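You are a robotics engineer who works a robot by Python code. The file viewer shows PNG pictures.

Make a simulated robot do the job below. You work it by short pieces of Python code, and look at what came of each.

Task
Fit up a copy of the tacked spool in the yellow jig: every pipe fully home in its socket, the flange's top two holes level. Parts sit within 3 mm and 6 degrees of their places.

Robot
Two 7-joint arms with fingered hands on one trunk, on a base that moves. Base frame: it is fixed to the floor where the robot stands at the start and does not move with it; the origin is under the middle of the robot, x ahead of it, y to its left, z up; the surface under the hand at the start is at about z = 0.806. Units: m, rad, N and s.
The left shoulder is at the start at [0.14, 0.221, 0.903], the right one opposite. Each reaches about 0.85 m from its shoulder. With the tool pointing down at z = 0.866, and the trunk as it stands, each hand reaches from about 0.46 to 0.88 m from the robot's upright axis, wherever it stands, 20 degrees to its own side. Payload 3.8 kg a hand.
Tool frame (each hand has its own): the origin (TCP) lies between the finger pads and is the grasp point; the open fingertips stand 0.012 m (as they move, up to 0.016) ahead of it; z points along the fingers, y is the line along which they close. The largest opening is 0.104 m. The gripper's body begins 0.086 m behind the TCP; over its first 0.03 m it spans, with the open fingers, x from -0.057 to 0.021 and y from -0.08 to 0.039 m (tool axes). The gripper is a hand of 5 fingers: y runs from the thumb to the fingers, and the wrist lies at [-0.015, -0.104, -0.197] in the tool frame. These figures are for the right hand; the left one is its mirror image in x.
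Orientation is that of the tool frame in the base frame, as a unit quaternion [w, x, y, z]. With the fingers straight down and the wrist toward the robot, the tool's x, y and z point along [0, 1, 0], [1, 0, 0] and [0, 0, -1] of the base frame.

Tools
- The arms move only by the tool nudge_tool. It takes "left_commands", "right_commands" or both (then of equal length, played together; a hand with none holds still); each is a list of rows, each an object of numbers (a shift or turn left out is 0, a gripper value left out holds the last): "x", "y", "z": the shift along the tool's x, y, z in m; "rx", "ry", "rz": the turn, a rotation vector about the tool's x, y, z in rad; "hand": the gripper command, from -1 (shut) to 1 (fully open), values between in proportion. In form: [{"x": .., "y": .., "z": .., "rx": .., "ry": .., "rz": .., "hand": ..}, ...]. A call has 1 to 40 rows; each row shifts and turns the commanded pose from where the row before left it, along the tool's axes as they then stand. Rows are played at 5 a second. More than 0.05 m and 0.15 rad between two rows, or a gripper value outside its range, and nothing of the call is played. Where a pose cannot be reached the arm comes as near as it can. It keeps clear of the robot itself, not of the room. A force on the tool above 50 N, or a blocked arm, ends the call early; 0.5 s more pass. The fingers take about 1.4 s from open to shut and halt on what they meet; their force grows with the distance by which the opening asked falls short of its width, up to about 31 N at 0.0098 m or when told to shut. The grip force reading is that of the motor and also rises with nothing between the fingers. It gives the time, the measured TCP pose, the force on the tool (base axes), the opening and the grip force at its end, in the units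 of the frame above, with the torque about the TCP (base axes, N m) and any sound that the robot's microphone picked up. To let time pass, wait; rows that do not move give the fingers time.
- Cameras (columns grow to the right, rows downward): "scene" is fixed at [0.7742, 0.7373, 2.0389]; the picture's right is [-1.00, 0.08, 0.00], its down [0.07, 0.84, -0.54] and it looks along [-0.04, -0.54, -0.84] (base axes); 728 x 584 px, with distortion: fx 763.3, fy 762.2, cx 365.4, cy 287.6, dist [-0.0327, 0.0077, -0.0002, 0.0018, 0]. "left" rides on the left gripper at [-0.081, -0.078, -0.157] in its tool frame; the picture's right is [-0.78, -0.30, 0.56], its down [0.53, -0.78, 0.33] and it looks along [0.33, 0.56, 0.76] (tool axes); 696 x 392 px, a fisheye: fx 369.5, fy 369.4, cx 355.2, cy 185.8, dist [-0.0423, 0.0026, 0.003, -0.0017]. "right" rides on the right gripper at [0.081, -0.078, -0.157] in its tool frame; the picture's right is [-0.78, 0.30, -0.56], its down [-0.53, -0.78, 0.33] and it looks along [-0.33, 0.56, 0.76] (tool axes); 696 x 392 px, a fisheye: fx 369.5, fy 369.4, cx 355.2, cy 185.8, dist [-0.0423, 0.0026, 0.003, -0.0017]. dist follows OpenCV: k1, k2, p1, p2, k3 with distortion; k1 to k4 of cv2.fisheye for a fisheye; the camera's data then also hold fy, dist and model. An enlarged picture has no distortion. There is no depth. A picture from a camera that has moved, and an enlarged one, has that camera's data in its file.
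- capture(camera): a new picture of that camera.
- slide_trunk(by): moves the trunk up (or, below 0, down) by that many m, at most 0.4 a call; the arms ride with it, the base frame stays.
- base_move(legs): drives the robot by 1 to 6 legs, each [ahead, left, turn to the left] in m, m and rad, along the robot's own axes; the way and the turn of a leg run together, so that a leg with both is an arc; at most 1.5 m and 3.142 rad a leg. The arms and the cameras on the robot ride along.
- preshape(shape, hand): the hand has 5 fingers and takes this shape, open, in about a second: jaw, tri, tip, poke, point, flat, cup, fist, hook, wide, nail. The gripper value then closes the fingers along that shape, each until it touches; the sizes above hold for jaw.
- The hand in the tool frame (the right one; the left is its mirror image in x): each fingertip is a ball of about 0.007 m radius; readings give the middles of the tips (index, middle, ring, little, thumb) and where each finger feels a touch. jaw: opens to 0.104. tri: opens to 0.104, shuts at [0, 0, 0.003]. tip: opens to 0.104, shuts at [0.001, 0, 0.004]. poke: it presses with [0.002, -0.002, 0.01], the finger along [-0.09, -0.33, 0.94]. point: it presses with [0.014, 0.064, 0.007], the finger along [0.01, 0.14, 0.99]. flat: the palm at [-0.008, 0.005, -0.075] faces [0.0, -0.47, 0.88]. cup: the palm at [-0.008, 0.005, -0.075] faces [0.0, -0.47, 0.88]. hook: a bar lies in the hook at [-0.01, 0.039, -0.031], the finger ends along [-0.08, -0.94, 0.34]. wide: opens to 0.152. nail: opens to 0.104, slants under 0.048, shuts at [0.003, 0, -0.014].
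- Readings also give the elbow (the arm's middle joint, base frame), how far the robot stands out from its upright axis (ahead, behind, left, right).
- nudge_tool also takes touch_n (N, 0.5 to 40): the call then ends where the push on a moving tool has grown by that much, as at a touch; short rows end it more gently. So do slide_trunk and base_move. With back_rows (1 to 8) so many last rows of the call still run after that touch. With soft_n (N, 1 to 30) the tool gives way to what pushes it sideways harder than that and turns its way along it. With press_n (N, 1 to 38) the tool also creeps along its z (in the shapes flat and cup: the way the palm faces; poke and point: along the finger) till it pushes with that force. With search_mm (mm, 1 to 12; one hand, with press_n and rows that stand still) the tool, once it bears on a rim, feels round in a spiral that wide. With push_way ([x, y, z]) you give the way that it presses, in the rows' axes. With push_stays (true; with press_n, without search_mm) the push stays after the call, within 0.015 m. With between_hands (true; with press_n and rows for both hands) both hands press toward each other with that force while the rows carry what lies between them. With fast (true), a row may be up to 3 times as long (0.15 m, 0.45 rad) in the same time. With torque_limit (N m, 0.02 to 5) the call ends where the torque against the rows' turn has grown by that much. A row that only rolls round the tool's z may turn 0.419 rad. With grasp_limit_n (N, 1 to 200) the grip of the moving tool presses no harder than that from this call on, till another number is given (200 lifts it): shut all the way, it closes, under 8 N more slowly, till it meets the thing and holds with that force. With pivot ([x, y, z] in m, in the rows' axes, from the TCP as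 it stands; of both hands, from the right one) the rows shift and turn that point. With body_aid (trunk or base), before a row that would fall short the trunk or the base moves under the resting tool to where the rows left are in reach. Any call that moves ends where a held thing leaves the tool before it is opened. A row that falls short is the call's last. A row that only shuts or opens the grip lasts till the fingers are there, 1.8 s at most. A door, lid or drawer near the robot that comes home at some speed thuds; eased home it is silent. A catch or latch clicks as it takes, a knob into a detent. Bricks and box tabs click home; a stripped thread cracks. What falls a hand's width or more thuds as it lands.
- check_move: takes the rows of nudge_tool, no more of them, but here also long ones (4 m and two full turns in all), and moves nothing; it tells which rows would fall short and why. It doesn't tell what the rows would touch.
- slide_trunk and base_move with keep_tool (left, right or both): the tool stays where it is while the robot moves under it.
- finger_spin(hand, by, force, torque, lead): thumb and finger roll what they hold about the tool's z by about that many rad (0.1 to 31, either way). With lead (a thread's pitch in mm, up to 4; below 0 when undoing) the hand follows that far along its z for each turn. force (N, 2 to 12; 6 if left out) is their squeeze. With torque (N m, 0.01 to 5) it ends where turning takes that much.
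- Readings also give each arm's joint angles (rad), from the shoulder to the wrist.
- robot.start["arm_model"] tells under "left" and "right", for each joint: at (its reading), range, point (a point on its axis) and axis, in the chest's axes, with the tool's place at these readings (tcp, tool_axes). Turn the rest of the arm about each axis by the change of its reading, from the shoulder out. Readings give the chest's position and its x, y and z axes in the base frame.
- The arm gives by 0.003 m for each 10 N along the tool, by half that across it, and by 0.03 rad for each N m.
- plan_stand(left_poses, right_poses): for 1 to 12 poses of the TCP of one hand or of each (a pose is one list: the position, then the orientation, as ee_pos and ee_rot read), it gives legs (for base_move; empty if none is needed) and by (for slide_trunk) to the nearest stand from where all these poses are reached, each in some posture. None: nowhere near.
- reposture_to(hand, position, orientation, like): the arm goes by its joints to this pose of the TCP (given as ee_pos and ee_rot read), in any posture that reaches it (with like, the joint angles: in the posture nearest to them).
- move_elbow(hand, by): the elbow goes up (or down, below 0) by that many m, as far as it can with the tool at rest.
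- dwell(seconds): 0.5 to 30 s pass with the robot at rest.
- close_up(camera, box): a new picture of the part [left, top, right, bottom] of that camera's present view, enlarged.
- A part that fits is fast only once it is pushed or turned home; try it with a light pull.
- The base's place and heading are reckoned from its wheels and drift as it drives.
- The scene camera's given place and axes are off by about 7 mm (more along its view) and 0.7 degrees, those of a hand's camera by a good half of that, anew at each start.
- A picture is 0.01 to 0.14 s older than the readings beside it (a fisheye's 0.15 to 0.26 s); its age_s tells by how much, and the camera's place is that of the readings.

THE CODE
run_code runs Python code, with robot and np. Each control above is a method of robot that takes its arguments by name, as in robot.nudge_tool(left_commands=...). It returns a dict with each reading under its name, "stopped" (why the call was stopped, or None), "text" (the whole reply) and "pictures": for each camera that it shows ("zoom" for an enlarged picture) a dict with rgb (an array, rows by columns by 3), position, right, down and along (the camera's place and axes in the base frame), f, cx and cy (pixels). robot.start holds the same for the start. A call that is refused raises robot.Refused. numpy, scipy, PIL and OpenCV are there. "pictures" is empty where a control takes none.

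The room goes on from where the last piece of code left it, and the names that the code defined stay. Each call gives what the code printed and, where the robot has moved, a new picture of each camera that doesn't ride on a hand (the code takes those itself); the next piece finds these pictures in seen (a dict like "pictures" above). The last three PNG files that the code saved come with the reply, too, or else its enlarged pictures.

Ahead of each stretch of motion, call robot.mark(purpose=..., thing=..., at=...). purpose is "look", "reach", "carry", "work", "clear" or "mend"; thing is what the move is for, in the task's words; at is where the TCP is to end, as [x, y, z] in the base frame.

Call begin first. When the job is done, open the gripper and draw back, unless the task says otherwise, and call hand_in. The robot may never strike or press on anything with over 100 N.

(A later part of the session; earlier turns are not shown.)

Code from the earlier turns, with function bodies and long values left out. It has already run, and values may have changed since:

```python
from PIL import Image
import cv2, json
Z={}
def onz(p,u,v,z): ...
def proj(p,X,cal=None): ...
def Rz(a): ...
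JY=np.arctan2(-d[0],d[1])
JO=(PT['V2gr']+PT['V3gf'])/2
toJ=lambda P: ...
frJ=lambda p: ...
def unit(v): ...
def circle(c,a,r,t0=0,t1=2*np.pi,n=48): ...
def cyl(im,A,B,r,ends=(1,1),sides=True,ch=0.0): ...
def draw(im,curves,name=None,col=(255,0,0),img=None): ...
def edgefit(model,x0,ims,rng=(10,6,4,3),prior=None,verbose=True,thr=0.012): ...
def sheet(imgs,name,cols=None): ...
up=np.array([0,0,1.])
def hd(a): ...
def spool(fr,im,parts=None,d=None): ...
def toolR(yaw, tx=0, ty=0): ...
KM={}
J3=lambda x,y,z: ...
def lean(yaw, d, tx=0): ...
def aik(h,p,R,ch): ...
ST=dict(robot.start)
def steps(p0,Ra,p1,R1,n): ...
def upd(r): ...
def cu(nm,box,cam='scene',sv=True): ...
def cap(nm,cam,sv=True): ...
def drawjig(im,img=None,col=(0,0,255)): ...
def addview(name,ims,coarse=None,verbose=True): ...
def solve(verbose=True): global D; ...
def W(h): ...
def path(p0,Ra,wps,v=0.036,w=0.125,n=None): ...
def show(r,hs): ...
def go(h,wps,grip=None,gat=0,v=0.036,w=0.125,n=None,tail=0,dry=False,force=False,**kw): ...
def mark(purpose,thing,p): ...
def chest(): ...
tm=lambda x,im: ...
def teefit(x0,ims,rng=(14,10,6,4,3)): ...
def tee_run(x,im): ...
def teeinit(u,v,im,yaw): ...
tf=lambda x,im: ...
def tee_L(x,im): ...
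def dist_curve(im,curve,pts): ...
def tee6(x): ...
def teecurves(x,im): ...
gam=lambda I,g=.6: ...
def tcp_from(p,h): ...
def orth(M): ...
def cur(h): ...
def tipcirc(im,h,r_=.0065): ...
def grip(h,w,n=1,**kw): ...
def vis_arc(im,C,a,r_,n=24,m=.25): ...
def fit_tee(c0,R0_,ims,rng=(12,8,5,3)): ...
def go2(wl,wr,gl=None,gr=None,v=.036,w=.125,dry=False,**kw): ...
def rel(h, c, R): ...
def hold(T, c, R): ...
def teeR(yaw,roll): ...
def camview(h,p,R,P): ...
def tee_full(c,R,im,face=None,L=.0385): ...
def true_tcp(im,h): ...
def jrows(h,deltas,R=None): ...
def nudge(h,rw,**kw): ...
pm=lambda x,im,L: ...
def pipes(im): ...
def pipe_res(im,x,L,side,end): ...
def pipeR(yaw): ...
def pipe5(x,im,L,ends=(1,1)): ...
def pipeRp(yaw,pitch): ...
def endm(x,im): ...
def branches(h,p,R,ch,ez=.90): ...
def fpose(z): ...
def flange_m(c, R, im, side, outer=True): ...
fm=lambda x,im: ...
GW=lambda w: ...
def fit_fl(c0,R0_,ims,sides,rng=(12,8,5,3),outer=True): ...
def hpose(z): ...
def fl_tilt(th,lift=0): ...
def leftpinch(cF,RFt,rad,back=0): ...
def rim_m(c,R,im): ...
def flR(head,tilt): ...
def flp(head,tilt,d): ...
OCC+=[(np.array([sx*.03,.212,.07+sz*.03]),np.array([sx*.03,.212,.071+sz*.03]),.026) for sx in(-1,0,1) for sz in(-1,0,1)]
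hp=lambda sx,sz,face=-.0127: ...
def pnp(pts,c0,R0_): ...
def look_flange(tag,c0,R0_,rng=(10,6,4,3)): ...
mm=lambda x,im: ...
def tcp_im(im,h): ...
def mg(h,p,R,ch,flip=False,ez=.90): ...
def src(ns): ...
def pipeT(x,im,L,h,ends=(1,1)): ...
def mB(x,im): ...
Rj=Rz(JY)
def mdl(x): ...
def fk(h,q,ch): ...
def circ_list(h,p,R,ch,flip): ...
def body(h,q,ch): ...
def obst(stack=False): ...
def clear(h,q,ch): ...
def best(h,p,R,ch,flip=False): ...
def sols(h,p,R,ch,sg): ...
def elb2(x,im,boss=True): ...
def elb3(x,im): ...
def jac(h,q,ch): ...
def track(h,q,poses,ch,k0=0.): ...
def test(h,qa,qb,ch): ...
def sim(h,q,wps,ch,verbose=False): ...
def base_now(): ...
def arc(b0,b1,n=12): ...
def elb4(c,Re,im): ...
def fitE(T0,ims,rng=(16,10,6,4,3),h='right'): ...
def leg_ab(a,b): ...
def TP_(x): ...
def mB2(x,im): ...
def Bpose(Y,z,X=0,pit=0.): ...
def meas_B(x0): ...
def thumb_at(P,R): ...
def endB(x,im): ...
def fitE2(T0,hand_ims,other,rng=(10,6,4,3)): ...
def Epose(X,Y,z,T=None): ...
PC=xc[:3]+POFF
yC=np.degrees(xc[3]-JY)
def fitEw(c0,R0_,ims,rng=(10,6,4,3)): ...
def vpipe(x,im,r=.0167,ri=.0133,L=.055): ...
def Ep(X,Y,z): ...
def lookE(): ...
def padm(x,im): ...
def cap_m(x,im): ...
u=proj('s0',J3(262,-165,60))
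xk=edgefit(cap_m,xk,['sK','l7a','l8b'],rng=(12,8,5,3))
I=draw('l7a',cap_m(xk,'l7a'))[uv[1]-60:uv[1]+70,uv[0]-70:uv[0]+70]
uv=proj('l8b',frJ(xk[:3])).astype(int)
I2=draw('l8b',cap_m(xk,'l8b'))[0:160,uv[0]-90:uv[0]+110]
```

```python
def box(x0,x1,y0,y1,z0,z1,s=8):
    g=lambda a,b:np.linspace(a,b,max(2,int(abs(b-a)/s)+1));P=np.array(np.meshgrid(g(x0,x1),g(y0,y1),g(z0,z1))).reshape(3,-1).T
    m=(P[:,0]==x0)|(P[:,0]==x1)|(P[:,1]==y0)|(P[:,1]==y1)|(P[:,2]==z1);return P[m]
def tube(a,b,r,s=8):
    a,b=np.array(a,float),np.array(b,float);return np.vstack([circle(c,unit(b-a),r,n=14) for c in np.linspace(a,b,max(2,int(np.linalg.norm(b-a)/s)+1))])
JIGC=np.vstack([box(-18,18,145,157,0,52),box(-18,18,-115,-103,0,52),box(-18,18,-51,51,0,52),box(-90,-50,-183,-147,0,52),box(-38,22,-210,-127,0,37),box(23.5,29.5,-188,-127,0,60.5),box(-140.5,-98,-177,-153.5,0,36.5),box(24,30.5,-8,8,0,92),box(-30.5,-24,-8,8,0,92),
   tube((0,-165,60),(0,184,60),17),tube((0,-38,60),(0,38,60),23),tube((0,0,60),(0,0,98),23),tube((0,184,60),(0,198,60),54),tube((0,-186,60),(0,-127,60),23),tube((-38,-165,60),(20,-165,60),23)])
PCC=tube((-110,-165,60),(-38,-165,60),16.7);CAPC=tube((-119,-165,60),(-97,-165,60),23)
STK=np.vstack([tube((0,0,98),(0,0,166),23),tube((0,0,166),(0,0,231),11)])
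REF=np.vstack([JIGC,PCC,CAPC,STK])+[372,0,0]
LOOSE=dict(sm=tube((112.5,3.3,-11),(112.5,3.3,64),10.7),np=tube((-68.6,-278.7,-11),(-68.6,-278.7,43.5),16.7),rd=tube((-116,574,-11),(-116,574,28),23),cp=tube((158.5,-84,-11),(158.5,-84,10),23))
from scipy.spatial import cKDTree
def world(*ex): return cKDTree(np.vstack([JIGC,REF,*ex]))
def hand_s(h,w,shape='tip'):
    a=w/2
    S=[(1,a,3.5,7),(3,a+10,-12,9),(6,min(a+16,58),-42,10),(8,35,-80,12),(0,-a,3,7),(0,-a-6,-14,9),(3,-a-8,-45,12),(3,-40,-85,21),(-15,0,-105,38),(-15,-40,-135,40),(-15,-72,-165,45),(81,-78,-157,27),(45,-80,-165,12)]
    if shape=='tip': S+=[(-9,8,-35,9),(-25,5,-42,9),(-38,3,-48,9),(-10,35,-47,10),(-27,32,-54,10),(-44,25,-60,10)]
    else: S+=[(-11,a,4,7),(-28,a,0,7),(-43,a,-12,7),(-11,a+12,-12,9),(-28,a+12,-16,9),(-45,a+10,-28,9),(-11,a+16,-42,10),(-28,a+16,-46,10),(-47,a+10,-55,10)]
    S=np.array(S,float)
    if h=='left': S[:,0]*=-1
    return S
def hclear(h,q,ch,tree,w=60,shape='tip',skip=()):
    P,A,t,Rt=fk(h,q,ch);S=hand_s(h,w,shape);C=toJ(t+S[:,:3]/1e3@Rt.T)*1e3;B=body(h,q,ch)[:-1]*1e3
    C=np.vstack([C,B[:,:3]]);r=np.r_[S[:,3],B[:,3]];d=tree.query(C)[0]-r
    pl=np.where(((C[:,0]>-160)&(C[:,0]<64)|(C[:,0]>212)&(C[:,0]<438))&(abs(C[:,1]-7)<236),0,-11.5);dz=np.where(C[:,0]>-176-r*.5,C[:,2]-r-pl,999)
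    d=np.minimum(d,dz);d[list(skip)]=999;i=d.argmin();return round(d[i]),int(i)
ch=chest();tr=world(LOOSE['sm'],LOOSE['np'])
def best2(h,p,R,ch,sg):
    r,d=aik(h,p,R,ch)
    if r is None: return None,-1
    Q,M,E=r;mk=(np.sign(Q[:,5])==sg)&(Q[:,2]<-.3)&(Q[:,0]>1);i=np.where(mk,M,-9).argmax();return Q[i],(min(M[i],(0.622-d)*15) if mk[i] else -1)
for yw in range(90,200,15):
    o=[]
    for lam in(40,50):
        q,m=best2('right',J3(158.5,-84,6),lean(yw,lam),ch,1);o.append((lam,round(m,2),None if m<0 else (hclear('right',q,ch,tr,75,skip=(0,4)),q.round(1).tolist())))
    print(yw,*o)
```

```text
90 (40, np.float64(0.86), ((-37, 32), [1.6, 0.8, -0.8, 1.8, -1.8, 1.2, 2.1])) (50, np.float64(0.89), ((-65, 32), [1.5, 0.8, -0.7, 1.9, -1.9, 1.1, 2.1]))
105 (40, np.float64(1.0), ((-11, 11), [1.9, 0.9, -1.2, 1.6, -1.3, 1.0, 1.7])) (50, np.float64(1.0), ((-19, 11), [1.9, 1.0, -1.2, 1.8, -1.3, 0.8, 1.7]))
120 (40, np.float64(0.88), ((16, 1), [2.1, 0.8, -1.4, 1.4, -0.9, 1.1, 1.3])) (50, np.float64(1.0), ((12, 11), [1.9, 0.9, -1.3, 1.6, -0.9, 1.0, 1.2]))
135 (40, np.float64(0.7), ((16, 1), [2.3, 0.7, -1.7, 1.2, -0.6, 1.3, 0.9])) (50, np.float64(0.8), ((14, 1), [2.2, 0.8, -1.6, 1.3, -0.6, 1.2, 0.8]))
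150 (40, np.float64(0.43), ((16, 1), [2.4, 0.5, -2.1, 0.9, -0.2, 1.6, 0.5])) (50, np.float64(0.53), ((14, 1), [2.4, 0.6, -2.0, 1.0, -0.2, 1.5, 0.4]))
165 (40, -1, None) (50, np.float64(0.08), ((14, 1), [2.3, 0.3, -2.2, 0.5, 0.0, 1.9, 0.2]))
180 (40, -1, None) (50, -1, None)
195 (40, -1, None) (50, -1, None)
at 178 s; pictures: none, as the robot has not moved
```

```python
for loc in((150,-90),(110,-160),(110,-250),(30,-290),(-130,-290),(-90,-60)):
  print(loc)
  for yw in(30,45,60,75,90,110):
    o=[]
    z=14 if not(-160<loc[0]<64 and abs(loc[1])<230) else 26
    for mu in(35,25,15,0):
        q,m=best2('right',J3(*loc,z),lean(yw,-mu),ch,1);o.append((mu,float(round(m,2)),None if m<0 else hclear('right',q,ch,tr,55,skip=(0,4))[0]))
    print('   ',yw,*o)
for mu in(20,10,0,-5):
    q,m=best2('right',J3(-120,-165,63),lean(90,-mu),ch,1);print('place',mu,round(m,2),q.round(2),hclear('right',q,ch,world(PCC),55,skip=(0,4)))
```

```text
(150, -90)
    30 (35, 0.15, 19) (25, 0.1, -12) (15, 0.13, 28) (0, 0.21, 28)
    45 (35, 0.33, 16) (25, 0.32, 29) (15, 0.25, 29) (0, 0.12, 28)
    60 (35, 0.29, 11) (25, 0.52, 29) (15, 0.47, 29) (0, 0.38, 28)
    75 (35, -1.0, None) (25, 0.12, 25) (15, 0.54, 29) (0, 0.63, 28)
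    90 (35, -1.0, None) (25, -1.0, None) (15, 0.11, 29) (0, 0.61, 28)
    110 (35, -1.0, None) (25, -1.0, None) (15, -1.0, None) (0, 0.31, 28)
(110, -160)
    30 (35, 0.12, 28) (25, 0.05, 29) (15, 0.07, -7) (0, 0.13, 28)
    45 (35, 0.34, 28) (25, 0.28, 29) (15, 0.23, 29) (0, 0.08, 28)
    60 (35, 0.53, 28) (25, 0.48, 29) (15, 0.45, 29) (0, 0.38, 28)
    75 (35, 0.23, 28) (25, 0.44, 29) (15, 0.55, 29) (0, 0.63, 28)
    90 (35, -1.0, None) (25, 0.19, 28) (15, 0.41, 29) (0, 0.59, 28)
    110 (35, -1.0, None) (25, -1.0, None) (15, 0.13, 29) (0, 0.43, 28)
(110, -250)
    30 (35, 0.22, 28) (25, 0.17, 29) (15, 0.08, 29) (0, -0.06, None)
    45 (35, 0.43, 28) (25, 0.41, 29) (15, 0.36, 29) (0, 0.26, 28)
    60 (35, 0.33, 28) (25, 0.48, 29) (15, 0.58, 29) (0, 0.54, 28)
    75 (35, -1.0, None) (25, 0.25, 28) (15, 0.44, 29) (0, 0.6, 28)
    90 (35, -1.0, None) (25, -1.0, None) (15, 0.25, 29) (0, 0.48, 28)
    110 (35, -1.0, None) (25, -1.0, None) (15, -0.08, None) (0, 0.3, 28)
(30, -290)
    30 (35, 0.09, 28) (25, 0.05, 29) (15, -0.02, None) (0, -0.11, None)
    45 (35, 0.34, 28) (25, 0.31, 29) (15, 0.28, 29) (0, 0.22, 28)
    60 (35, 0.38, 28) (25, 0.45, 29) (15, 0.53, 29) (0, 0.52, 28)
    75 (35, 0.21, 28) (25, 0.34, 29) (15, 0.4, 29) (0, 0.53, 28)
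    90 (35, 0.04, 28) (25, 0.19, 28) (15, 0.29, 29) (0, 0.43, 28)
    110 (35, -0.13, None) (25, 0.03, 28) (15, 0.15, 29) (0, 0.29, 28)
(-130, -290)
    30 (35, 0.38, -1) (25, 0.34, 1) (15, 0.29, 4) (0, 0.22, 6)
    45 (35, 0.51, -6) (25, 0.46, -1) (15, 0.46, 4) (0, 0.38, 12)
    60 (35, 0.47, -4) (25, 0.59, -1) (15, 0.59, 6) (0, 0.57, 15)
    75 (35, 0.23, -5) (25, 0.31, -1) (15, 0.56, 2) (0, 0.61, 14)
    90 (35, 0.13, -6) (25, 0.16, -3) (15, -0.69, None) (0, 0.58, 12)
    110 (35, 0.04, -4) (25, 0.06, -6) (15, 0.1, -2) (0, 0.27, 12)
(-90, -60)
    30 (35, 0.62, 3) (25, 0.66, 9) (15, 0.7, 15) (0, 0.63, 23)
    45 (35, 0.37, -2) (25, 0.4, -8) (15, 0.41, 7) (0, 0.45, 22)
    60 (35, 0.18, -109) (25, 0.16, -98) (15, 0.15, -102) (0, 0.14, -37)
    75 (35, 0.26, -7) (25, 0.25, -6) (15, 0.19, 3) (0, 0.1, 17)
    90 (35, 0.44, -8) (25, 0.42, -6) (15, 0.39, 2) (0, 0.36, 20)
    110 (35, 0.41, -19) (25, 0.47, -2) (15, 0.54, 6) (0, 0.63, 20)
place 20 0.4 [ 2.33  1.26 -1.43  1.98 -0.64  1.61  2.59] (8, 13)
place 10 0.47 [ 2.38  1.33 -1.42  2.08 -0.71  1.54  2.53] (11, 13)
place 0 0.52 [ 2.4   1.4  -1.38  2.19 -0.78  1.46  2.48] (13, 13)
place -5 0.54 [ 2.37  1.45 -1.32  2.24 -0.82  1.42  2.46] (14, 13)
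at 178 s; pictures: none, as the robot has not moved
```

```python
cu('lC',[340,205,510,340],'left',sv=False)
def pC(x,im):
    c=frJ(x[:3]);a=hd(JY+x[3]);A,B=c-a*.0425,c+a*.0425
    return cyl(im,A,B,.0167,ends=(1,1),ch=.0008)+[vis_arc(im,A+a*.012,a,.0167),vis_arc(im,B-a*.012,a,.0167)]
xc=edgefit(pC,np.r_[toJ(PC),np.radians(yC)],['lC'],rng=(20,12,8,5,3));print(xc[:3]*1e3,np.degrees(xc[3]))
xc2=edgefit(pC,xc,['lC'],rng=(5,3),prior=lambda x:[(x[2]-.0172)/.00005]);print(xc2[:3]*1e3,np.degrees(xc2[3]))
draw('lC',pC(xc2,'lC'),'a.png')
def simh(h,q,wps,ch,tree,w=60,shape='tip',skip=(0,4)):
    a=fk(h,q,ch)[2:];_,o=path(*a,wps,v=.02,w=.07);Q=track(h,q,o,ch);lo,hi=KM[h]['lo'],KM[h]['hi'];M=np.minimum(Q-lo,hi-Q)
    cl=[hclear(h,x,ch,tree,w,shape,skip) for x in Q];i=int(np.argmin([c_[0] for c_ in cl]));err=max(np.linalg.norm(fk(h,x,ch)[2]-p[0]) for x,p in zip(Q,o))
    print(f"marg {M.min():.2f}(J{M.min(0).argmin()+1}) clear {cl[i]} at {i}/{len(Q)} err {err*1e3:.0f} q {Q[-1].round(2).tolist()} el {(toJ(fk(h,Q[-1],ch)[0][3])*1e3).round().tolist()}",[c_[0] for c_ in cl][::2]);return Q
pr,Rr=W('right');K=J3(158.5,-84,10);Rk=lean(130,50)
wr=[(pr+up*.045,Rr),(J3(70,-165,125),lean(130,20)),(K+up*.035-Rk[:,2]*.035,lean(130,48))]
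Q=simh('right',ST['right_joint angles'],wr,ch,tr,72)
Q=simh('right',Q[-1],[(K-up*.004,Rk)],ch,tr,72)
Q=simh('right',Q[-1],[(K+up*.02,Rk),(J3(150,-95,45),lean(95,8)),(J3(140,-105,25),lean(60,-33)),(J3(140,-105,14),lean(60,-33))],ch,tr,55)
Q=simh('right',Q[-1],[(J3(140,-105,14),lean(60,0))],ch,tr,55)
```

```text
edgefit n 127 med 0.27 inl 0.88
[135.4251 460.5567  16.5716] 21.779002045027678
  edgefit n 128 med 0.26 inl 0.88
[135.4059 460.5612  16.6118] 21.782128609352284
marg 0.06(J6) clear (1, 5) at 0/16 err 0 q [1.92, 0.83, -1.03, 1.42, -0.94, 1.36, 1.19] el [-175.0, -393.0, 80.0] [1, 25, 45, 45, 54, 59, 54, 31]
marg 0.65(J6) clear (-1, 32) at 5/6 err 0 q [1.81, 0.79, -1.06, 1.4, -0.97, 1.25, 1.07] el [-171.0, -385.0, 53.0] [25, 15, 2]
marg 0.32(J7) clear (-1, 32) at 0/31 err 0 q [2.08, 0.53, -1.33, 0.85, -0.91, 1.58, 2.67] el [-125.0, -319.0, 107.0] [-1, 9, 14, 25, 38, 43, 41, 42, 44, 40, 36, 32, 27, 23, 20, 17]
marg 0.24(J7) clear (17, 32) at 0/11 err 0 q [2.18, 0.77, -1.41, 1.45, -1.28, 1.23, 2.76] el [-165.0, -378.0, 126.0] [17, 27, 29, 29, 29, 28]
at 178 s; pictures: a.png
```

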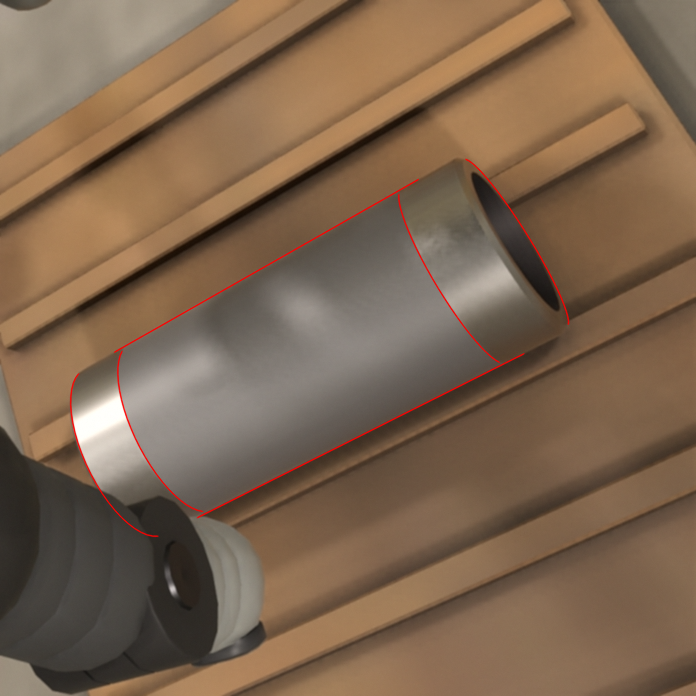

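```python
PC=frJ(xc[:3]);yC=np.degrees(xc[3]);Rc=toolR(yC-90,0);tC=PC+up*.0036+Rc[:,1]*.001+Rc[:,0]*.0003
mark('reach','short pipe',tC)
upd(robot.preshape(shape='tip',hand='left'))
pr,Rr=W('right')
mark('clear','elbow',pr+up*.05)
grip('right',.059)
pr,Rr=W('right')
mark('reach','short pipe',tC)
r=go2([(tC+up*.035,Rc),(tC,Rc)],[(pr+up*.04,Rr),(J3(5,-166,125),lean(129,8))],gl=.05,v=.016)
cap('l14','left',False);cu('lC',[280,130,520,340],'left',sv=False);draw('lC',pC(xc,'lC')+tipcirc('lC','left'),'a.png')
print((W('left')[1].T@(PC-W('left')[0])*1e3).round(1))
```

```text
t 181.3 stopped None
right J [ -10.2 -159.9   66.7] y [-0.618  0.786  0.002] z [ 0.033  0.029 -0.999] F [ 0.5 -0.3  0.3] M [-0.02 -0.01  0.  ] open 0.0611 gf 0.0
   q [2.149, 0.89, -1.208, 1.566, -0.822, 1.869, 1.834] elbow [-190. -401.  120.] 
   tips [[-0.3, 37.0, 4.3], [-9.0, -3.4, -47.6], [-24.5, -7.7, -58.4], [-36.8, -6.5, -63.8], [0.1, -38.4, 2.9]]
  > left_mean force: [-0.1, 0.11, 0.03]
  > right_mean force: [1.4, -0.97, 0.2]
  > right joints allow a turn about the tool's z of: [1.222, -1.571]
  > stops so far: 1
t 184.9 stopped None
left J [135.2 460.5  20.1] y [ 0.37  -0.929 -0.001] z [-0.001  0.001 -1.   ] F [0.8 0.  0.4] M [ 0.06 -0.    0.01] open 0.049 gf 0.0
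   q [2.1, 0.948, -1.133, 0.777, 1.885, -1.751, -1.229] elbow [-190.  468.  112.] 
   tips [[-0.5, 32.1, 4.0], [8.7, -3.6, -46.9], [24.5, -6.4, -54.9], [37.9, -7.5, -60.6], [0.0, -32.2, 2.5]]
right J [   6.1 -163.4  124.1] y [-0.628  0.778  0.008] z [ 0.103  0.094 -0.99 ] F [0.1 0.4 0.1] M [-0.01  0.   -0.03] open 0.06 gf 0.0
   q [2.231, 0.827, -1.148, 1.421, -0.805, 1.937, 1.803] elbow [-179. -389.  145.] 
   tips [[-0.3, 37.0, 4.3], [-9.4, -4.5, -46.3], [-25.5, -6.8, -55.2], [-36.7, -8.1, -61.8], [0.0, -37.0, 3.4]]
  > left joints allow a turn about the tool's z of: [0.175, -3.491]
  > right joints allow a turn about the tool's z of: [1.222, -0.698]
  > stops so far: 1
[0.2 0.1 3.5]
at 185 s; pictures: scene, a.png
```

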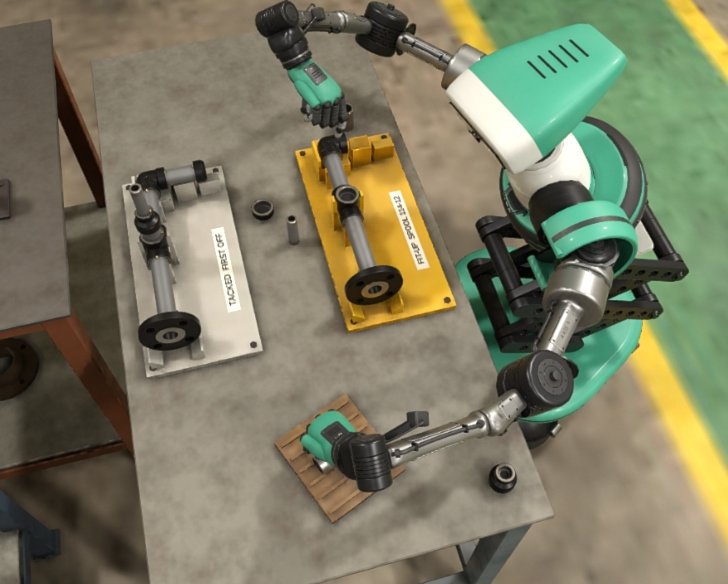

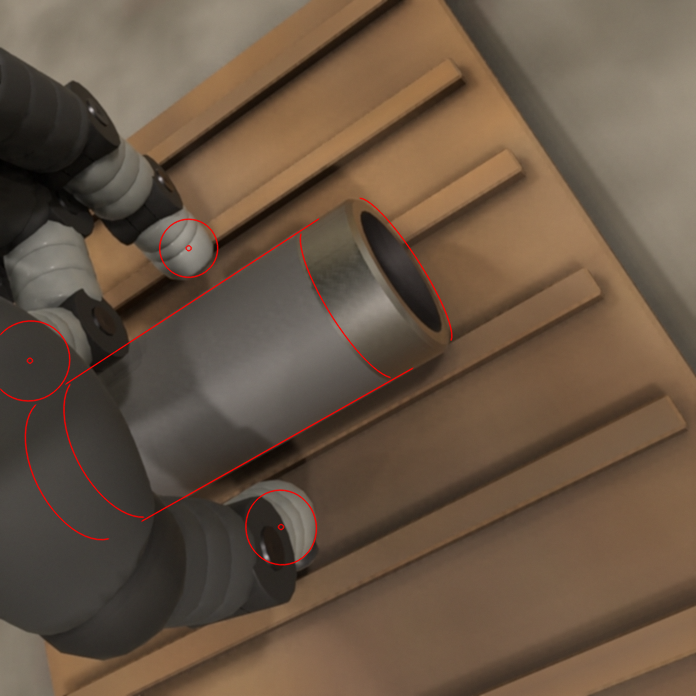

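```python
grip('left',0,grasp_limit_n=200)
cu('lC',[280,130,520,340],'left',sv=False)
xc3=edgefit(lambda x,im:[o[:11] if i<2 else o for i,o in enumerate(pC(x,im)) if i in(0,1,2,4)],xc,['lC'],rng=(10,6,4,3),prior=lambda x:[(x[2]-xc[2])/.0003]);print(xc3[:3]*1e3,np.degrees(xc3[3]))
TCp=rel('left',frJ(xc3[:3]),pipeR(np.degrees(xc3[3])));print(TCp[0]*1e3,TCp[1].round(3))
u=proj('s0',J3(-5,-155,62));cu('sE7',[u[0]-35,u[1]-28,u[0]+35,u[1]+28],sv=False)
cu('sT',[315,165,385,235],sv=False)
draw('lC',pC(xc3,'lC')+tipcirc('lC','left'),'a.png')
sheet([gam(draw('sE7',elb4(J3(0,-165,60),Rz(JY+np.pi/2),'sE7'))),gam(draw('sT',spool(frJ,'sT',['tee'])))],'b.png')
```

```text
t 187.4 stopped None
left J [135.2 458.9  19.7] y [ 0.371 -0.928  0.002] z [ 0.001 -0.002 -1.   ] F [-0.6  0.8 -0.1] M [ 0.03 -0.01  0.01] open 0.0242 gf 31.1
   q [2.096, 0.951, -1.131, 0.784, 1.887, -1.749, -1.225] elbow [-190.  470.  114.] 
   tips [[-1.4, 19.8, 4.1], [8.5, -3.1, -58.1], [24.6, -5.3, -64.0], [36.4, -7.2, -69.3], [-0.3, -21.3, 2.6]]
  > left_mean force: [-0.19, 0.59, -0.1]
  > left_touch: [[-0.0007, 0.0159, 0.0036], -, -, -, [-0.0003, -0.017, 0.0035]]
  > right_mean force: [-0.02, -0.05, -0.03]
  > left joints allow a turn about the tool's z of: [0.175, -3.491]
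  > stops so far: 1
  edgefit n 50 med 0.68 inl 0.78
[133.6963 462.601   19.8334] 24.59450490473751
[-0.0124 -3.9546 -0.1094] [[ 0.999 -0.049  0.   ]
 [-0.049 -0.999  0.002]
 [-0.    -0.002 -1.   ]]
at 187 s; pictures: scene, a.png, b.png
```

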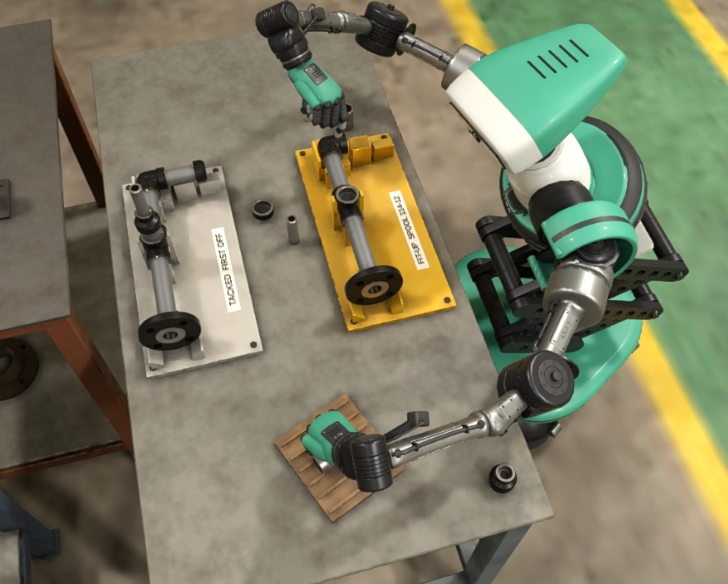

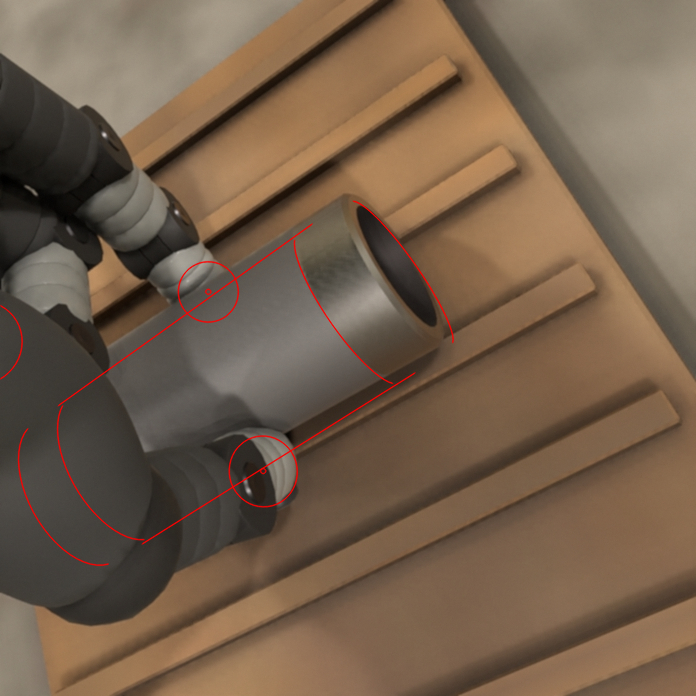

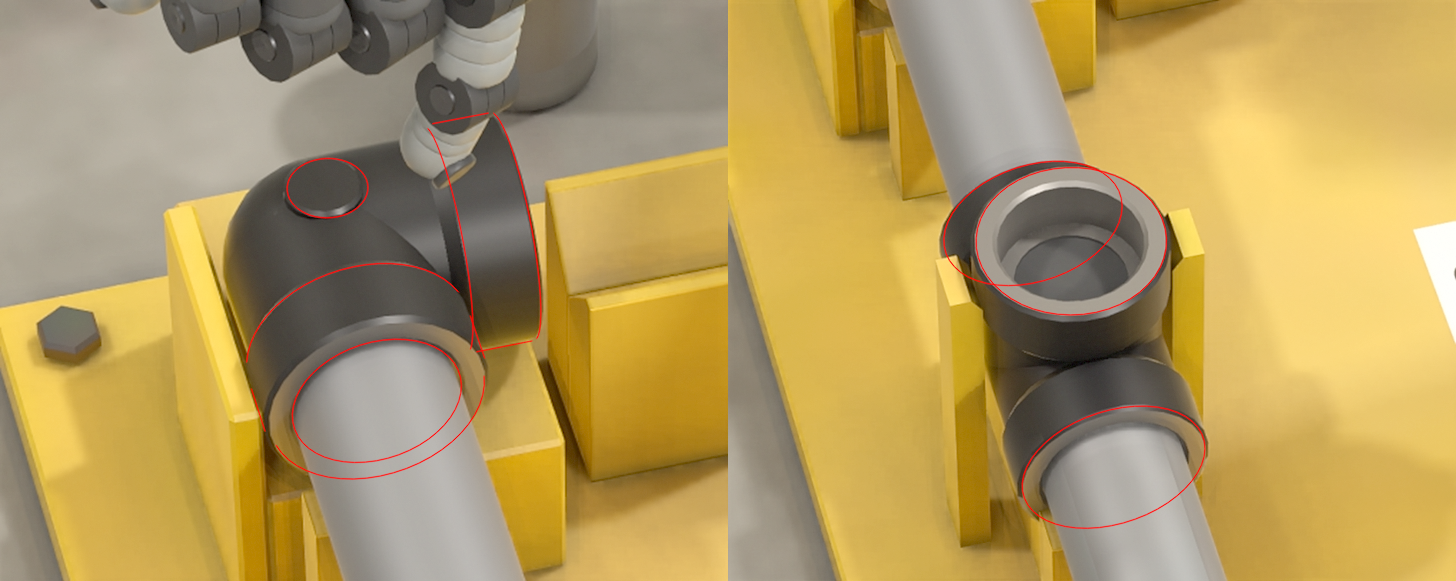

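```python
ch=chest();TCp=(np.array([0,-.0007,.0033]),np.diag([1.,-1,-1]))
r_,d=aik('right',*W('right'),ch);Q_,M,E=r_;Ej=(E-JO)@Rj
wr=[(J3(75,-160,118),lean(130,24)),(K+up*.035-Rk[:,2]*.035,lean(130,48))]
for i in np.where((Q_[:,5]>0)&(Q_[:,2]<-.3)&(M>0)&(Q_[:,0]>1))[0]:
    print((Ej[i]*1e3).round(),Q_[i].round(2))
    if 190<Ej[i,2]*1e3<250:
        Q=simh('right',Q_[i],wr+[(K-up*.004,Rk)],ch,tr,72)
        Q=simh('right',Q[-1],[(K+up*.02,Rk),(J3(150,-95,45),lean(95,8)),(J3(140,-105,25),lean(62,-31)),(J3(140,-105,14),lean(62,-31))],ch,tr,55)
        Q=simh('right',Q[-1],[(J3(140,-105,14),lean(62,0))],ch,tr,55)
        Q=simh('right',Q[-1],[(J3(135,-110,60),lean(65,0)),(J3(20,-165,135),lean(80,0)),(J3(-122,-165,105),lean(90,0)),(J3(-122,-165,63),lean(90,0))],ch,world(PCC,LOOSE['np']),55)
def Cp(X,z,Y=-165,T=None): return hold(T or TCp,J3(X,Y,z),pipeR(0))
pl,Rl=W('left')
wl=[(pl+up*.035,Rl),(J3(70,380,150),toolR(-72,6)),(J3(-60,120,175),toolR(-82,6)),Cp(-88,120,-150),Cp(-87,85)]
Q=simh('left',ST['left_joint angles'],wl+[Cp(-86,60),Cp(-67.5,60)],ch,world(LOOSE['rd'],LOOSE['np'],LOOSE['sm']),42)
```

```text
[-234. -381.  255.] [ 2.93  0.78 -2.19  1.42 -0.33  1.7   1.43]
[-228. -387.  242.] [ 2.86  0.81 -2.08  1.42 -0.39  1.72  1.48]
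marg 0.11(J1) clear (14, 1) at 15/16 err 0 q [2.4, 0.83, -1.94, 1.4, -0.35, 1.02, 0.75] el [-182.0, -391.0, 158.0] [49, 42, 44, 50, 56, 55, 48, 24]
marg 0.27(J3) clear (14, 1) at 0/31 err 0 q [2.49, 0.44, -2.3, 0.85, -0.1, 1.42, 2.36] el [-133.0, -299.0, 191.0] [14, 38, 44, 46, 45, 43, 41, 42, 44, 49, 55, 56, 46, 35, 27, 21]
marg 0.13(J1) clear (21, 8) at 0/10 err 0 q [2.84, 0.57, -2.44, 1.43, -0.41, 0.86, 2.33] el [-194.0, -336.0, 259.0] [21, 29, 29, 29, 29]
marg 0.01(J1) clear (13, 13) at 21/22 err 0 q [2.95, 1.4, -1.95, 2.2, -0.72, 1.41, 2.43] el [-336.0, -476.0, 145.0] [28, 57, 82, 71, 59, 60, 54, 59, 55, 45, 20]
[-221. -392.  229.] [ 2.78  0.83 -1.95  1.42 -0.45  1.74  1.53]
marg 0.19(J1) clear (14, 1) at 15/16 err 0 q [2.33, 0.84, -1.83, 1.4, -0.43, 1.04, 0.8] el [-181.0, -394.0, 145.0] [49, 42, 44, 50, 56, 55, 48, 24]
marg 0.35(J1) clear (14, 1) at 0/31 err 0 q [2.45, 0.47, -2.18, 0.85, -0.21, 1.43, 2.4] el [-133.0, -306.0, 182.0] [14, 38, 44, 46, 45, 43, 41, 42, 44, 49, 55, 56, 46, 35, 27, 21]
marg 0.19(J1) clear (21, 8) at 0/10 err 0 q [2.78, 0.63, -2.32, 1.43, -0.54, 0.9, 2.41] el [-190.0, -348.0, 243.0] [21, 29, 29, 29, 29]
marg 0.01(J1) clear (13, 13) at 21/22 err 0 q [2.95, 1.4, -1.95, 2.2, -0.72, 1.41, 2.43] el [-336.0, -476.0, 145.0] [28, 57, 82, 71, 59, 60, 54, 59, 55, 45, 20]
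[-215. -395.  215.] [ 2.69  0.85 -1.83  1.42 -0.51  1.76  1.58]
marg 0.24(J6) clear (14, 1) at 15/16 err 0 q [2.26, 0.85, -1.72, 1.4, -0.52, 1.06, 0.85] el [-180.0, -395.0, 132.0] [49, 42, 44, 50, 56, 55, 48, 24]
marg 0.41(J1) clear (14, 1) at 0/31 err 0 q [2.4, 0.5, -2.06, 0.85, -0.32, 1.44, 2.44] el [-132.0, -311.0, 171.0] [14, 38, 44, 46, 45, 43, 41, 42, 44, 49, 55, 56, 46, 35, 27, 21]
marg 0.27(J1) clear (21, 8) at 0/10 err 0 q [2.7, 0.68, -2.19, 1.43, -0.68, 0.94, 2.48] el [-187.0, -358.0, 226.0] [21, 29, 29, 29, 29]
marg 0.01(J1) clear (13, 13) at 21/22 err 0 q [2.95, 1.4, -1.95, 2.2, -0.72, 1.41, 2.43] el [-336.0, -476.0, 145.0] [28, 57, 82, 71, 59, 60, 54, 59, 55, 45, 20]
[-208. -397.  201.] [ 2.6   0.86 -1.69  1.42 -0.57  1.79  1.62]
marg 0.21(J6) clear (14, 1) at 15/16 err 0 q [2.17, 0.86, -1.6, 1.4, -0.6, 1.09, 0.89] el [-179.0, -396.0, 118.0] [49, 42, 44, 50, 56, 55, 48, 24]
marg 0.48(J1) clear (14, 1) at 0/31 err 0 q [2.34, 0.52, -1.93, 0.85, -0.44, 1.46, 2.49] el [-131.0, -315.0, 160.0] [14, 38, 44, 46, 45, 43, 41, 42, 44, 49, 55, 56, 46, 35, 27, 21]
marg 0.36(J1) clear (21, 8) at 0/10 err 0 q [2.61, 0.72, -2.05, 1.43, -0.81, 0.99, 2.55] el [-182.0, -367.0, 207.0] [21, 29, 29, 29, 29]
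marg 0.03(J1) clear (13, 13) at 21/22 err 0 q [2.91, 1.41, -1.92, 2.2, -0.72, 1.41, 2.43] el [-335.0, -476.0, 143.0] [28, 57, 82, 71, 59, 60, 54, 59, 55, 45, 20]
[-201. -398.  187.] [ 2.51  0.87 -1.56  1.42 -0.63  1.82  1.67]
[-194. -397.  173.] [ 2.42  0.86 -1.43  1.42 -0.68  1.86  1.71]
[-187. -395.  159.] [ 2.33  0.85 -1.3   1.42 -0.74  1.89  1.75]
[-180. -392.  146.] [ 2.24  0.83 -1.17  1.42 -0.8   1.93  1.8 ]
[-173. -387.  133.] [ 2.17  0.8  -1.05  1.42 -0.85  1.97  1.84]
marg 0.13(J6) clear (15, 14) at 43/44 err 0 q [2.3, 0.12, -1.35, 1.55, 1.87, -1.18, -0.07] el [-101.0, 252.0, 172.0] [35, 62, 90, 90, 86, 88, 88, 89, 76, 64, 71, 75, 84, 102, 93, 91, 87, 94, 77, 68, 44, 18]
at 187 s; pictures: none, as the robot has not moved
```

```python
mark('reach','cap',K)
r=upd(robot.move_elbow(hand='right',by=0.05));show(r,['right'])
mark('carry','short pipe',Cp(-67.5,60)[0])
r=go2(wl,wr,gr=.062)
print(hclear('left',ST['left_joint angles'],chest(),tr,42,skip=(0,4)),hclear('right',ST['right_joint angles'],chest(),tr,76,skip=(0,4)))
```

```text
t 188.4 stopped None
right J [   5.7 -163.1  123.5] y [-0.629  0.778  0.008] z [ 0.102  0.093 -0.99 ] F [-1.3  0.3 -0.1] M [-0.   -0.02  0.03] open 0.06 gf 0.1
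   q [2.532, 0.869, -1.593, 1.421, -0.614, 1.819, 1.656] elbow [-203. -396.  191.] 
   tips [[-0.3, 37.0, 4.3], [-9.4, -4.5, -46.3], [-25.5, -6.8, -55.2], [-36.7, -8.1, -61.8], [0.0, -37.0, 3.4]]
  > left_touch: [[-0.0013, 0.0165, 0.0038], -, -, -, [-0.0008, -0.0166, 0.0038]]
  > stops so far: 1
t 194.1 stopped None
left J [ -87.2 -166.7   85.2] y [-0.004 -1.    -0.003] z [-0.003  0.003 -1.   ] F [-0.7 -0.2 -2.2] M [-0.02  0.   -0.01] open 0.0242 gf 31.1
   q [2.358, 0.112, -1.328, 1.574, 1.904, -1.194, -0.019] elbow [-106.  253.  189.] 
   tips [[-1.4, 19.8, 4.1], [8.7, -2.0, -58.9], [25.5, -3.4, -65.8], [37.2, -6.1, -70.7], [-1.0, -21.2, 3.0]]
right J [ 138.2 -101.9   68. ] y [-0.645  0.764  0.   ] z [ 0.565  0.478 -0.673] F [-0.4 -0.6  0.5] M [ 0.01 -0.02 -0.04] open 0.0621 gf 0.2
   q [2.255, 0.895, -1.525, 1.415, -0.635, 1.222, 1.037] elbow [-190. -402.  136.] 
   tips [[0.0, 38.4, 3.7], [-9.4, -4.5, -46.3], [-25.5, -6.8, -55.2], [-36.7, -8.1, -61.8], [-0.1, -39.6, 3.6]]
  > left_touch: [[-0.0012, 0.0171, 0.0042], -, -, -, [-0.001, -0.0162, 0.0029]]
  > left joints allow a turn about the tool's z of: [1.222, -1.222]
  > right joints allow a turn about the tool's z of: [1.571, -2.269]
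  > stops so far: 1
(39, 1) (53, 3)
at 194 s; pictures: scene
```

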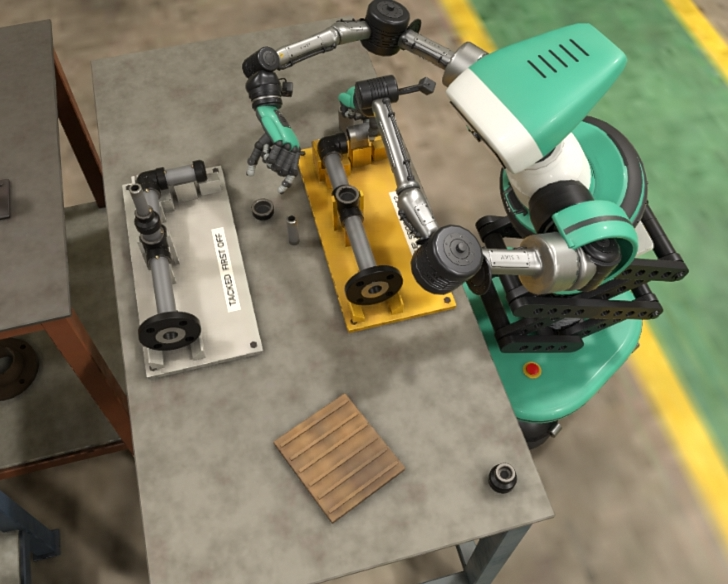

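```python
cap('l15','left');cap('r15','right');
u=proj('s0',J3(-65,-165,75));cu('sC2',[u[0]-35,u[1]-28,u[0]+35,u[1]+28]);
```

```text
at 194 s; pictures: l15.png, r15.png, sC2.png
```

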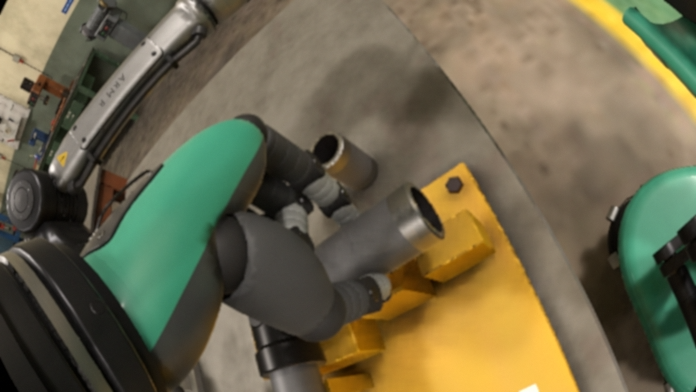

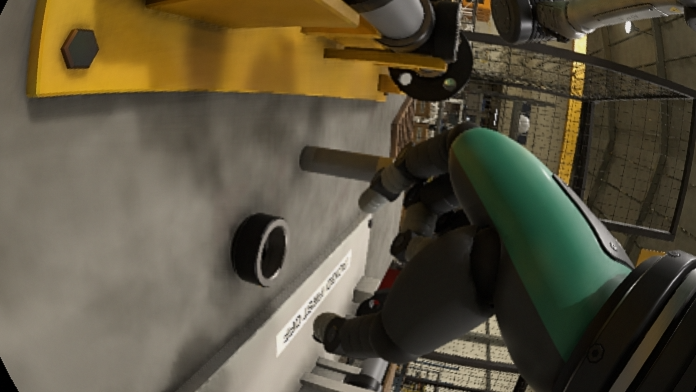

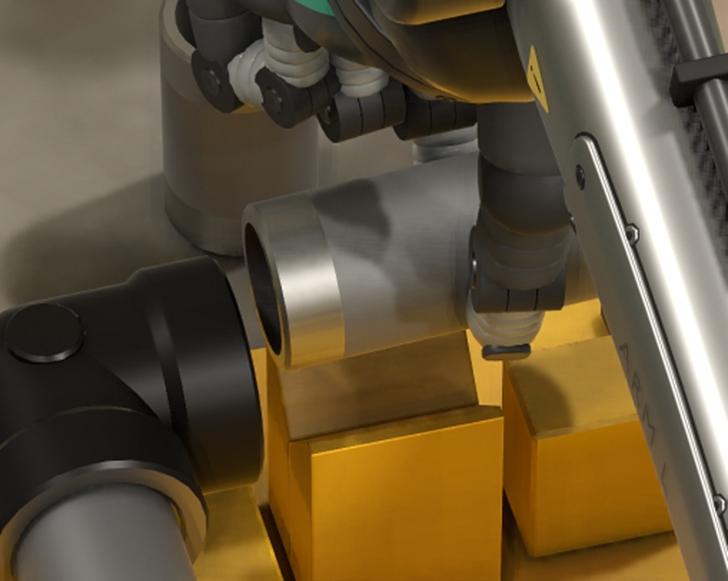

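```python
cu('l15a',[330,150,572,392],'left',sv=False);cu('l15b',[300,160,470,320],'left',sv=False)
pl,Rl=W('left');c=pl+Rl@TCp[0];cj=toJ(c)
OCC.extend([(np.array([0,-.165,.06]),np.array([-.03,-.165,.06]),.026),(np.array([0,-.165,.06]),np.array([0,-.135,.06]),.026)])
n0=len(OCC);OCC.extend([(cj-[.035,0,0],cj+[.04,0,0],.021),(cj+[0,.02,0],cj+[0,.035,.05],.015)])
addview('L15',['l15a'],'l15');del OCC[n0:];solve(False);Z['l15b']['true']=Z['l15a']['true']
print(toJ(true_tcp('l15a','left')[0])*1e3,toJ(W('left')[0])*1e3)
def mC(x,im):
    c=frJ(x[:3]);a=Rj@unit([1,x[3],x[4]]);A,B=c-a*.0425,c+a*.0425
    if im[0]=='l': o=cyl(im,A,B,.0167,ends=(1,0),ch=.0008);o[0]=o[0][:11];o[1]=o[1][:8];o+=[vis_arc(im,A+a*.012,a,.0167),circle(A,a,.0133)]
    else: o=cyl(im,A,B,.0167,ends=(0,1),ch=.0008);o[0]=o[0][-9:];o[1]=o[1][-9:];o+=[circle(B,a,.0133),vis_arc(im,B-a*.012,a,.0167)]
    return o
x1=edgefit(mC,np.r_[cj,1e-4,1e-4],['l15b'],rng=(12,8,5,3));print(x1*1e3)
x2=edgefit(mC,x1,['l15b','sC2'],rng=(12,8,5,3));print(x2*1e3,cj*1e3)
sheet([draw('l15b',mC(x2,'l15b')),draw('sC2',mC(x2,'sC2'))],'a.png');Image.fromarray(drawjig('l15a')).save('b.png')
```

```text
['l15a'] n 199 med 0.52 shift mm [ 0.3 -0.3 -0.1] rot deg [-0.11  0.02  0.14]
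[ -87.0432 -166.8577   83.5986] [ -87.1867 -166.4641   85.1059]
  edgefit n 112 med 0.29 inl 0.93
[ -86.7403 -167.1714   82.3282   25.2399  -24.1855]
  edgefit n 226 med 0.3 inl 0.9
[ -86.6813 -167.258    81.8509   26.0965  -29.3306] [ -87.243  -165.9569   81.8685]
at 194 s; pictures: a.png, b.png
```

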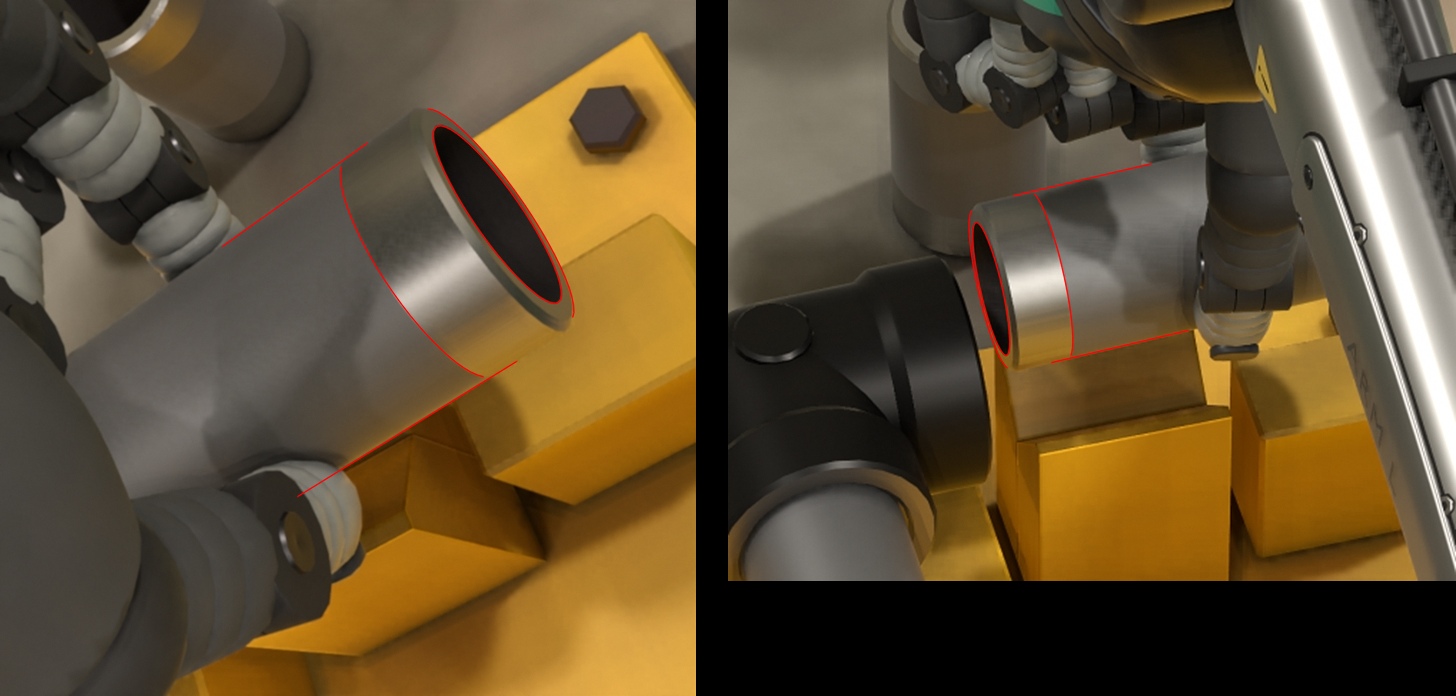

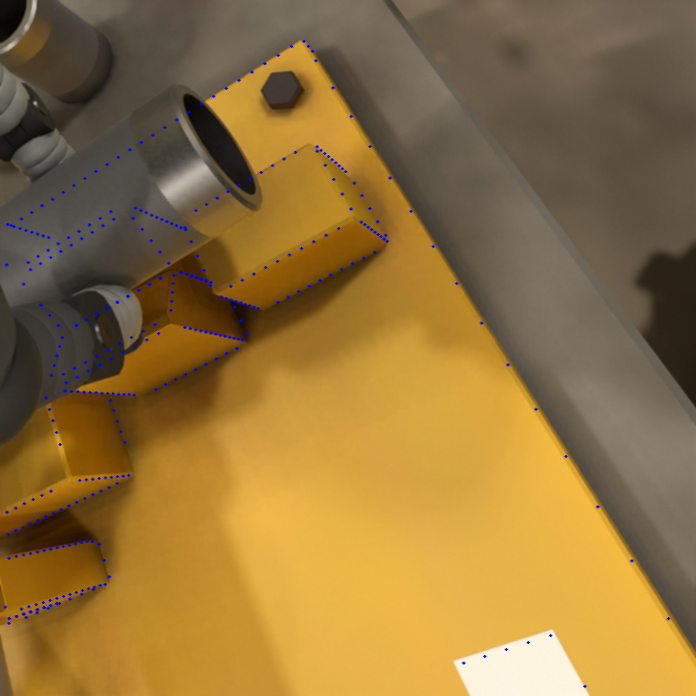

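```python
xm=(x1+x2)/2;a=Rj@unit([1,xm[3],xm[4]]);zz=unit(up-a*a[2]);TCp=rel('left',frJ(xm[:3]),np.c_[a,np.cross(zz,a),zz]);print(TCp[0]*1e3)
p,R=W('left');a=Cp(-85.3,66);b=Cp(-85,59.3)
rw=steps(p,R,*a,4)+steps(*a,*b,4)+[{'x':0.}]*2
r=nudge('left',rw,touch_n=6)
def lookC():
    pl,Rl=W('left');cj=toJ(pl+Rl@TCp[0])
    cu('l15b',[300,160,470,320],'left',sv=False);u=proj('s0',J3(-60,-165,62));cu('sC2',[u[0]-35,u[1]-28,u[0]+35,u[1]+28],sv=False)
    x=edgefit(mC,np.r_[cj,1e-4,1e-4],['l15b'],rng=(12,8,5,3));print('pred',(cj*1e3).round(1),'fit',(x*1e3).round(1))
    sheet([draw('l15b',mC(x,'l15b')),Z['sC2']['rgb']],'a.png');return x
lookC();
```

```text
[0.4872 0.7589 3.0125]
t 196.3 stopped None
left J [ -84.1 -164.1   63.8] y [-0.025 -1.    -0.008] z [ 0.02   0.008 -1.   ] F [ 0.1 -1.2  0.2] M [0.02 0.02 0.01] open 0.0242 gf 30.7
   q [2.323, 0.129, -1.351, 1.618, 1.862, -1.164, -0.038] elbow [-103.  256.  179.] 
   tips [[-1.4, 19.8, 4.1], [8.7, -2.0, -58.9], [25.5, -3.4, -65.8], [37.2, -6.1, -70.7], [-0.5, -20.3, 2.7]]
  > left_mean force: [0.53, -1.1, 0.0]
  > left_touch: [[-0.0004, 0.0165, 0.004], -, -, -, [0.0003, -0.0162, 0.0034]]
  > right_mean force: [0.33, -0.49, 0.23]
  > left joints allow a turn about the tool's z of: [1.396, -1.047]
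  > stops so far: 1
  edgefit n 107 med 0.28 inl 0.89
pred [ -83.6 -164.9   60.8] fit [ -83.2 -164.6   62.9  -26.7   -0.7]
at 196 s; pictures: scene, a.png
```

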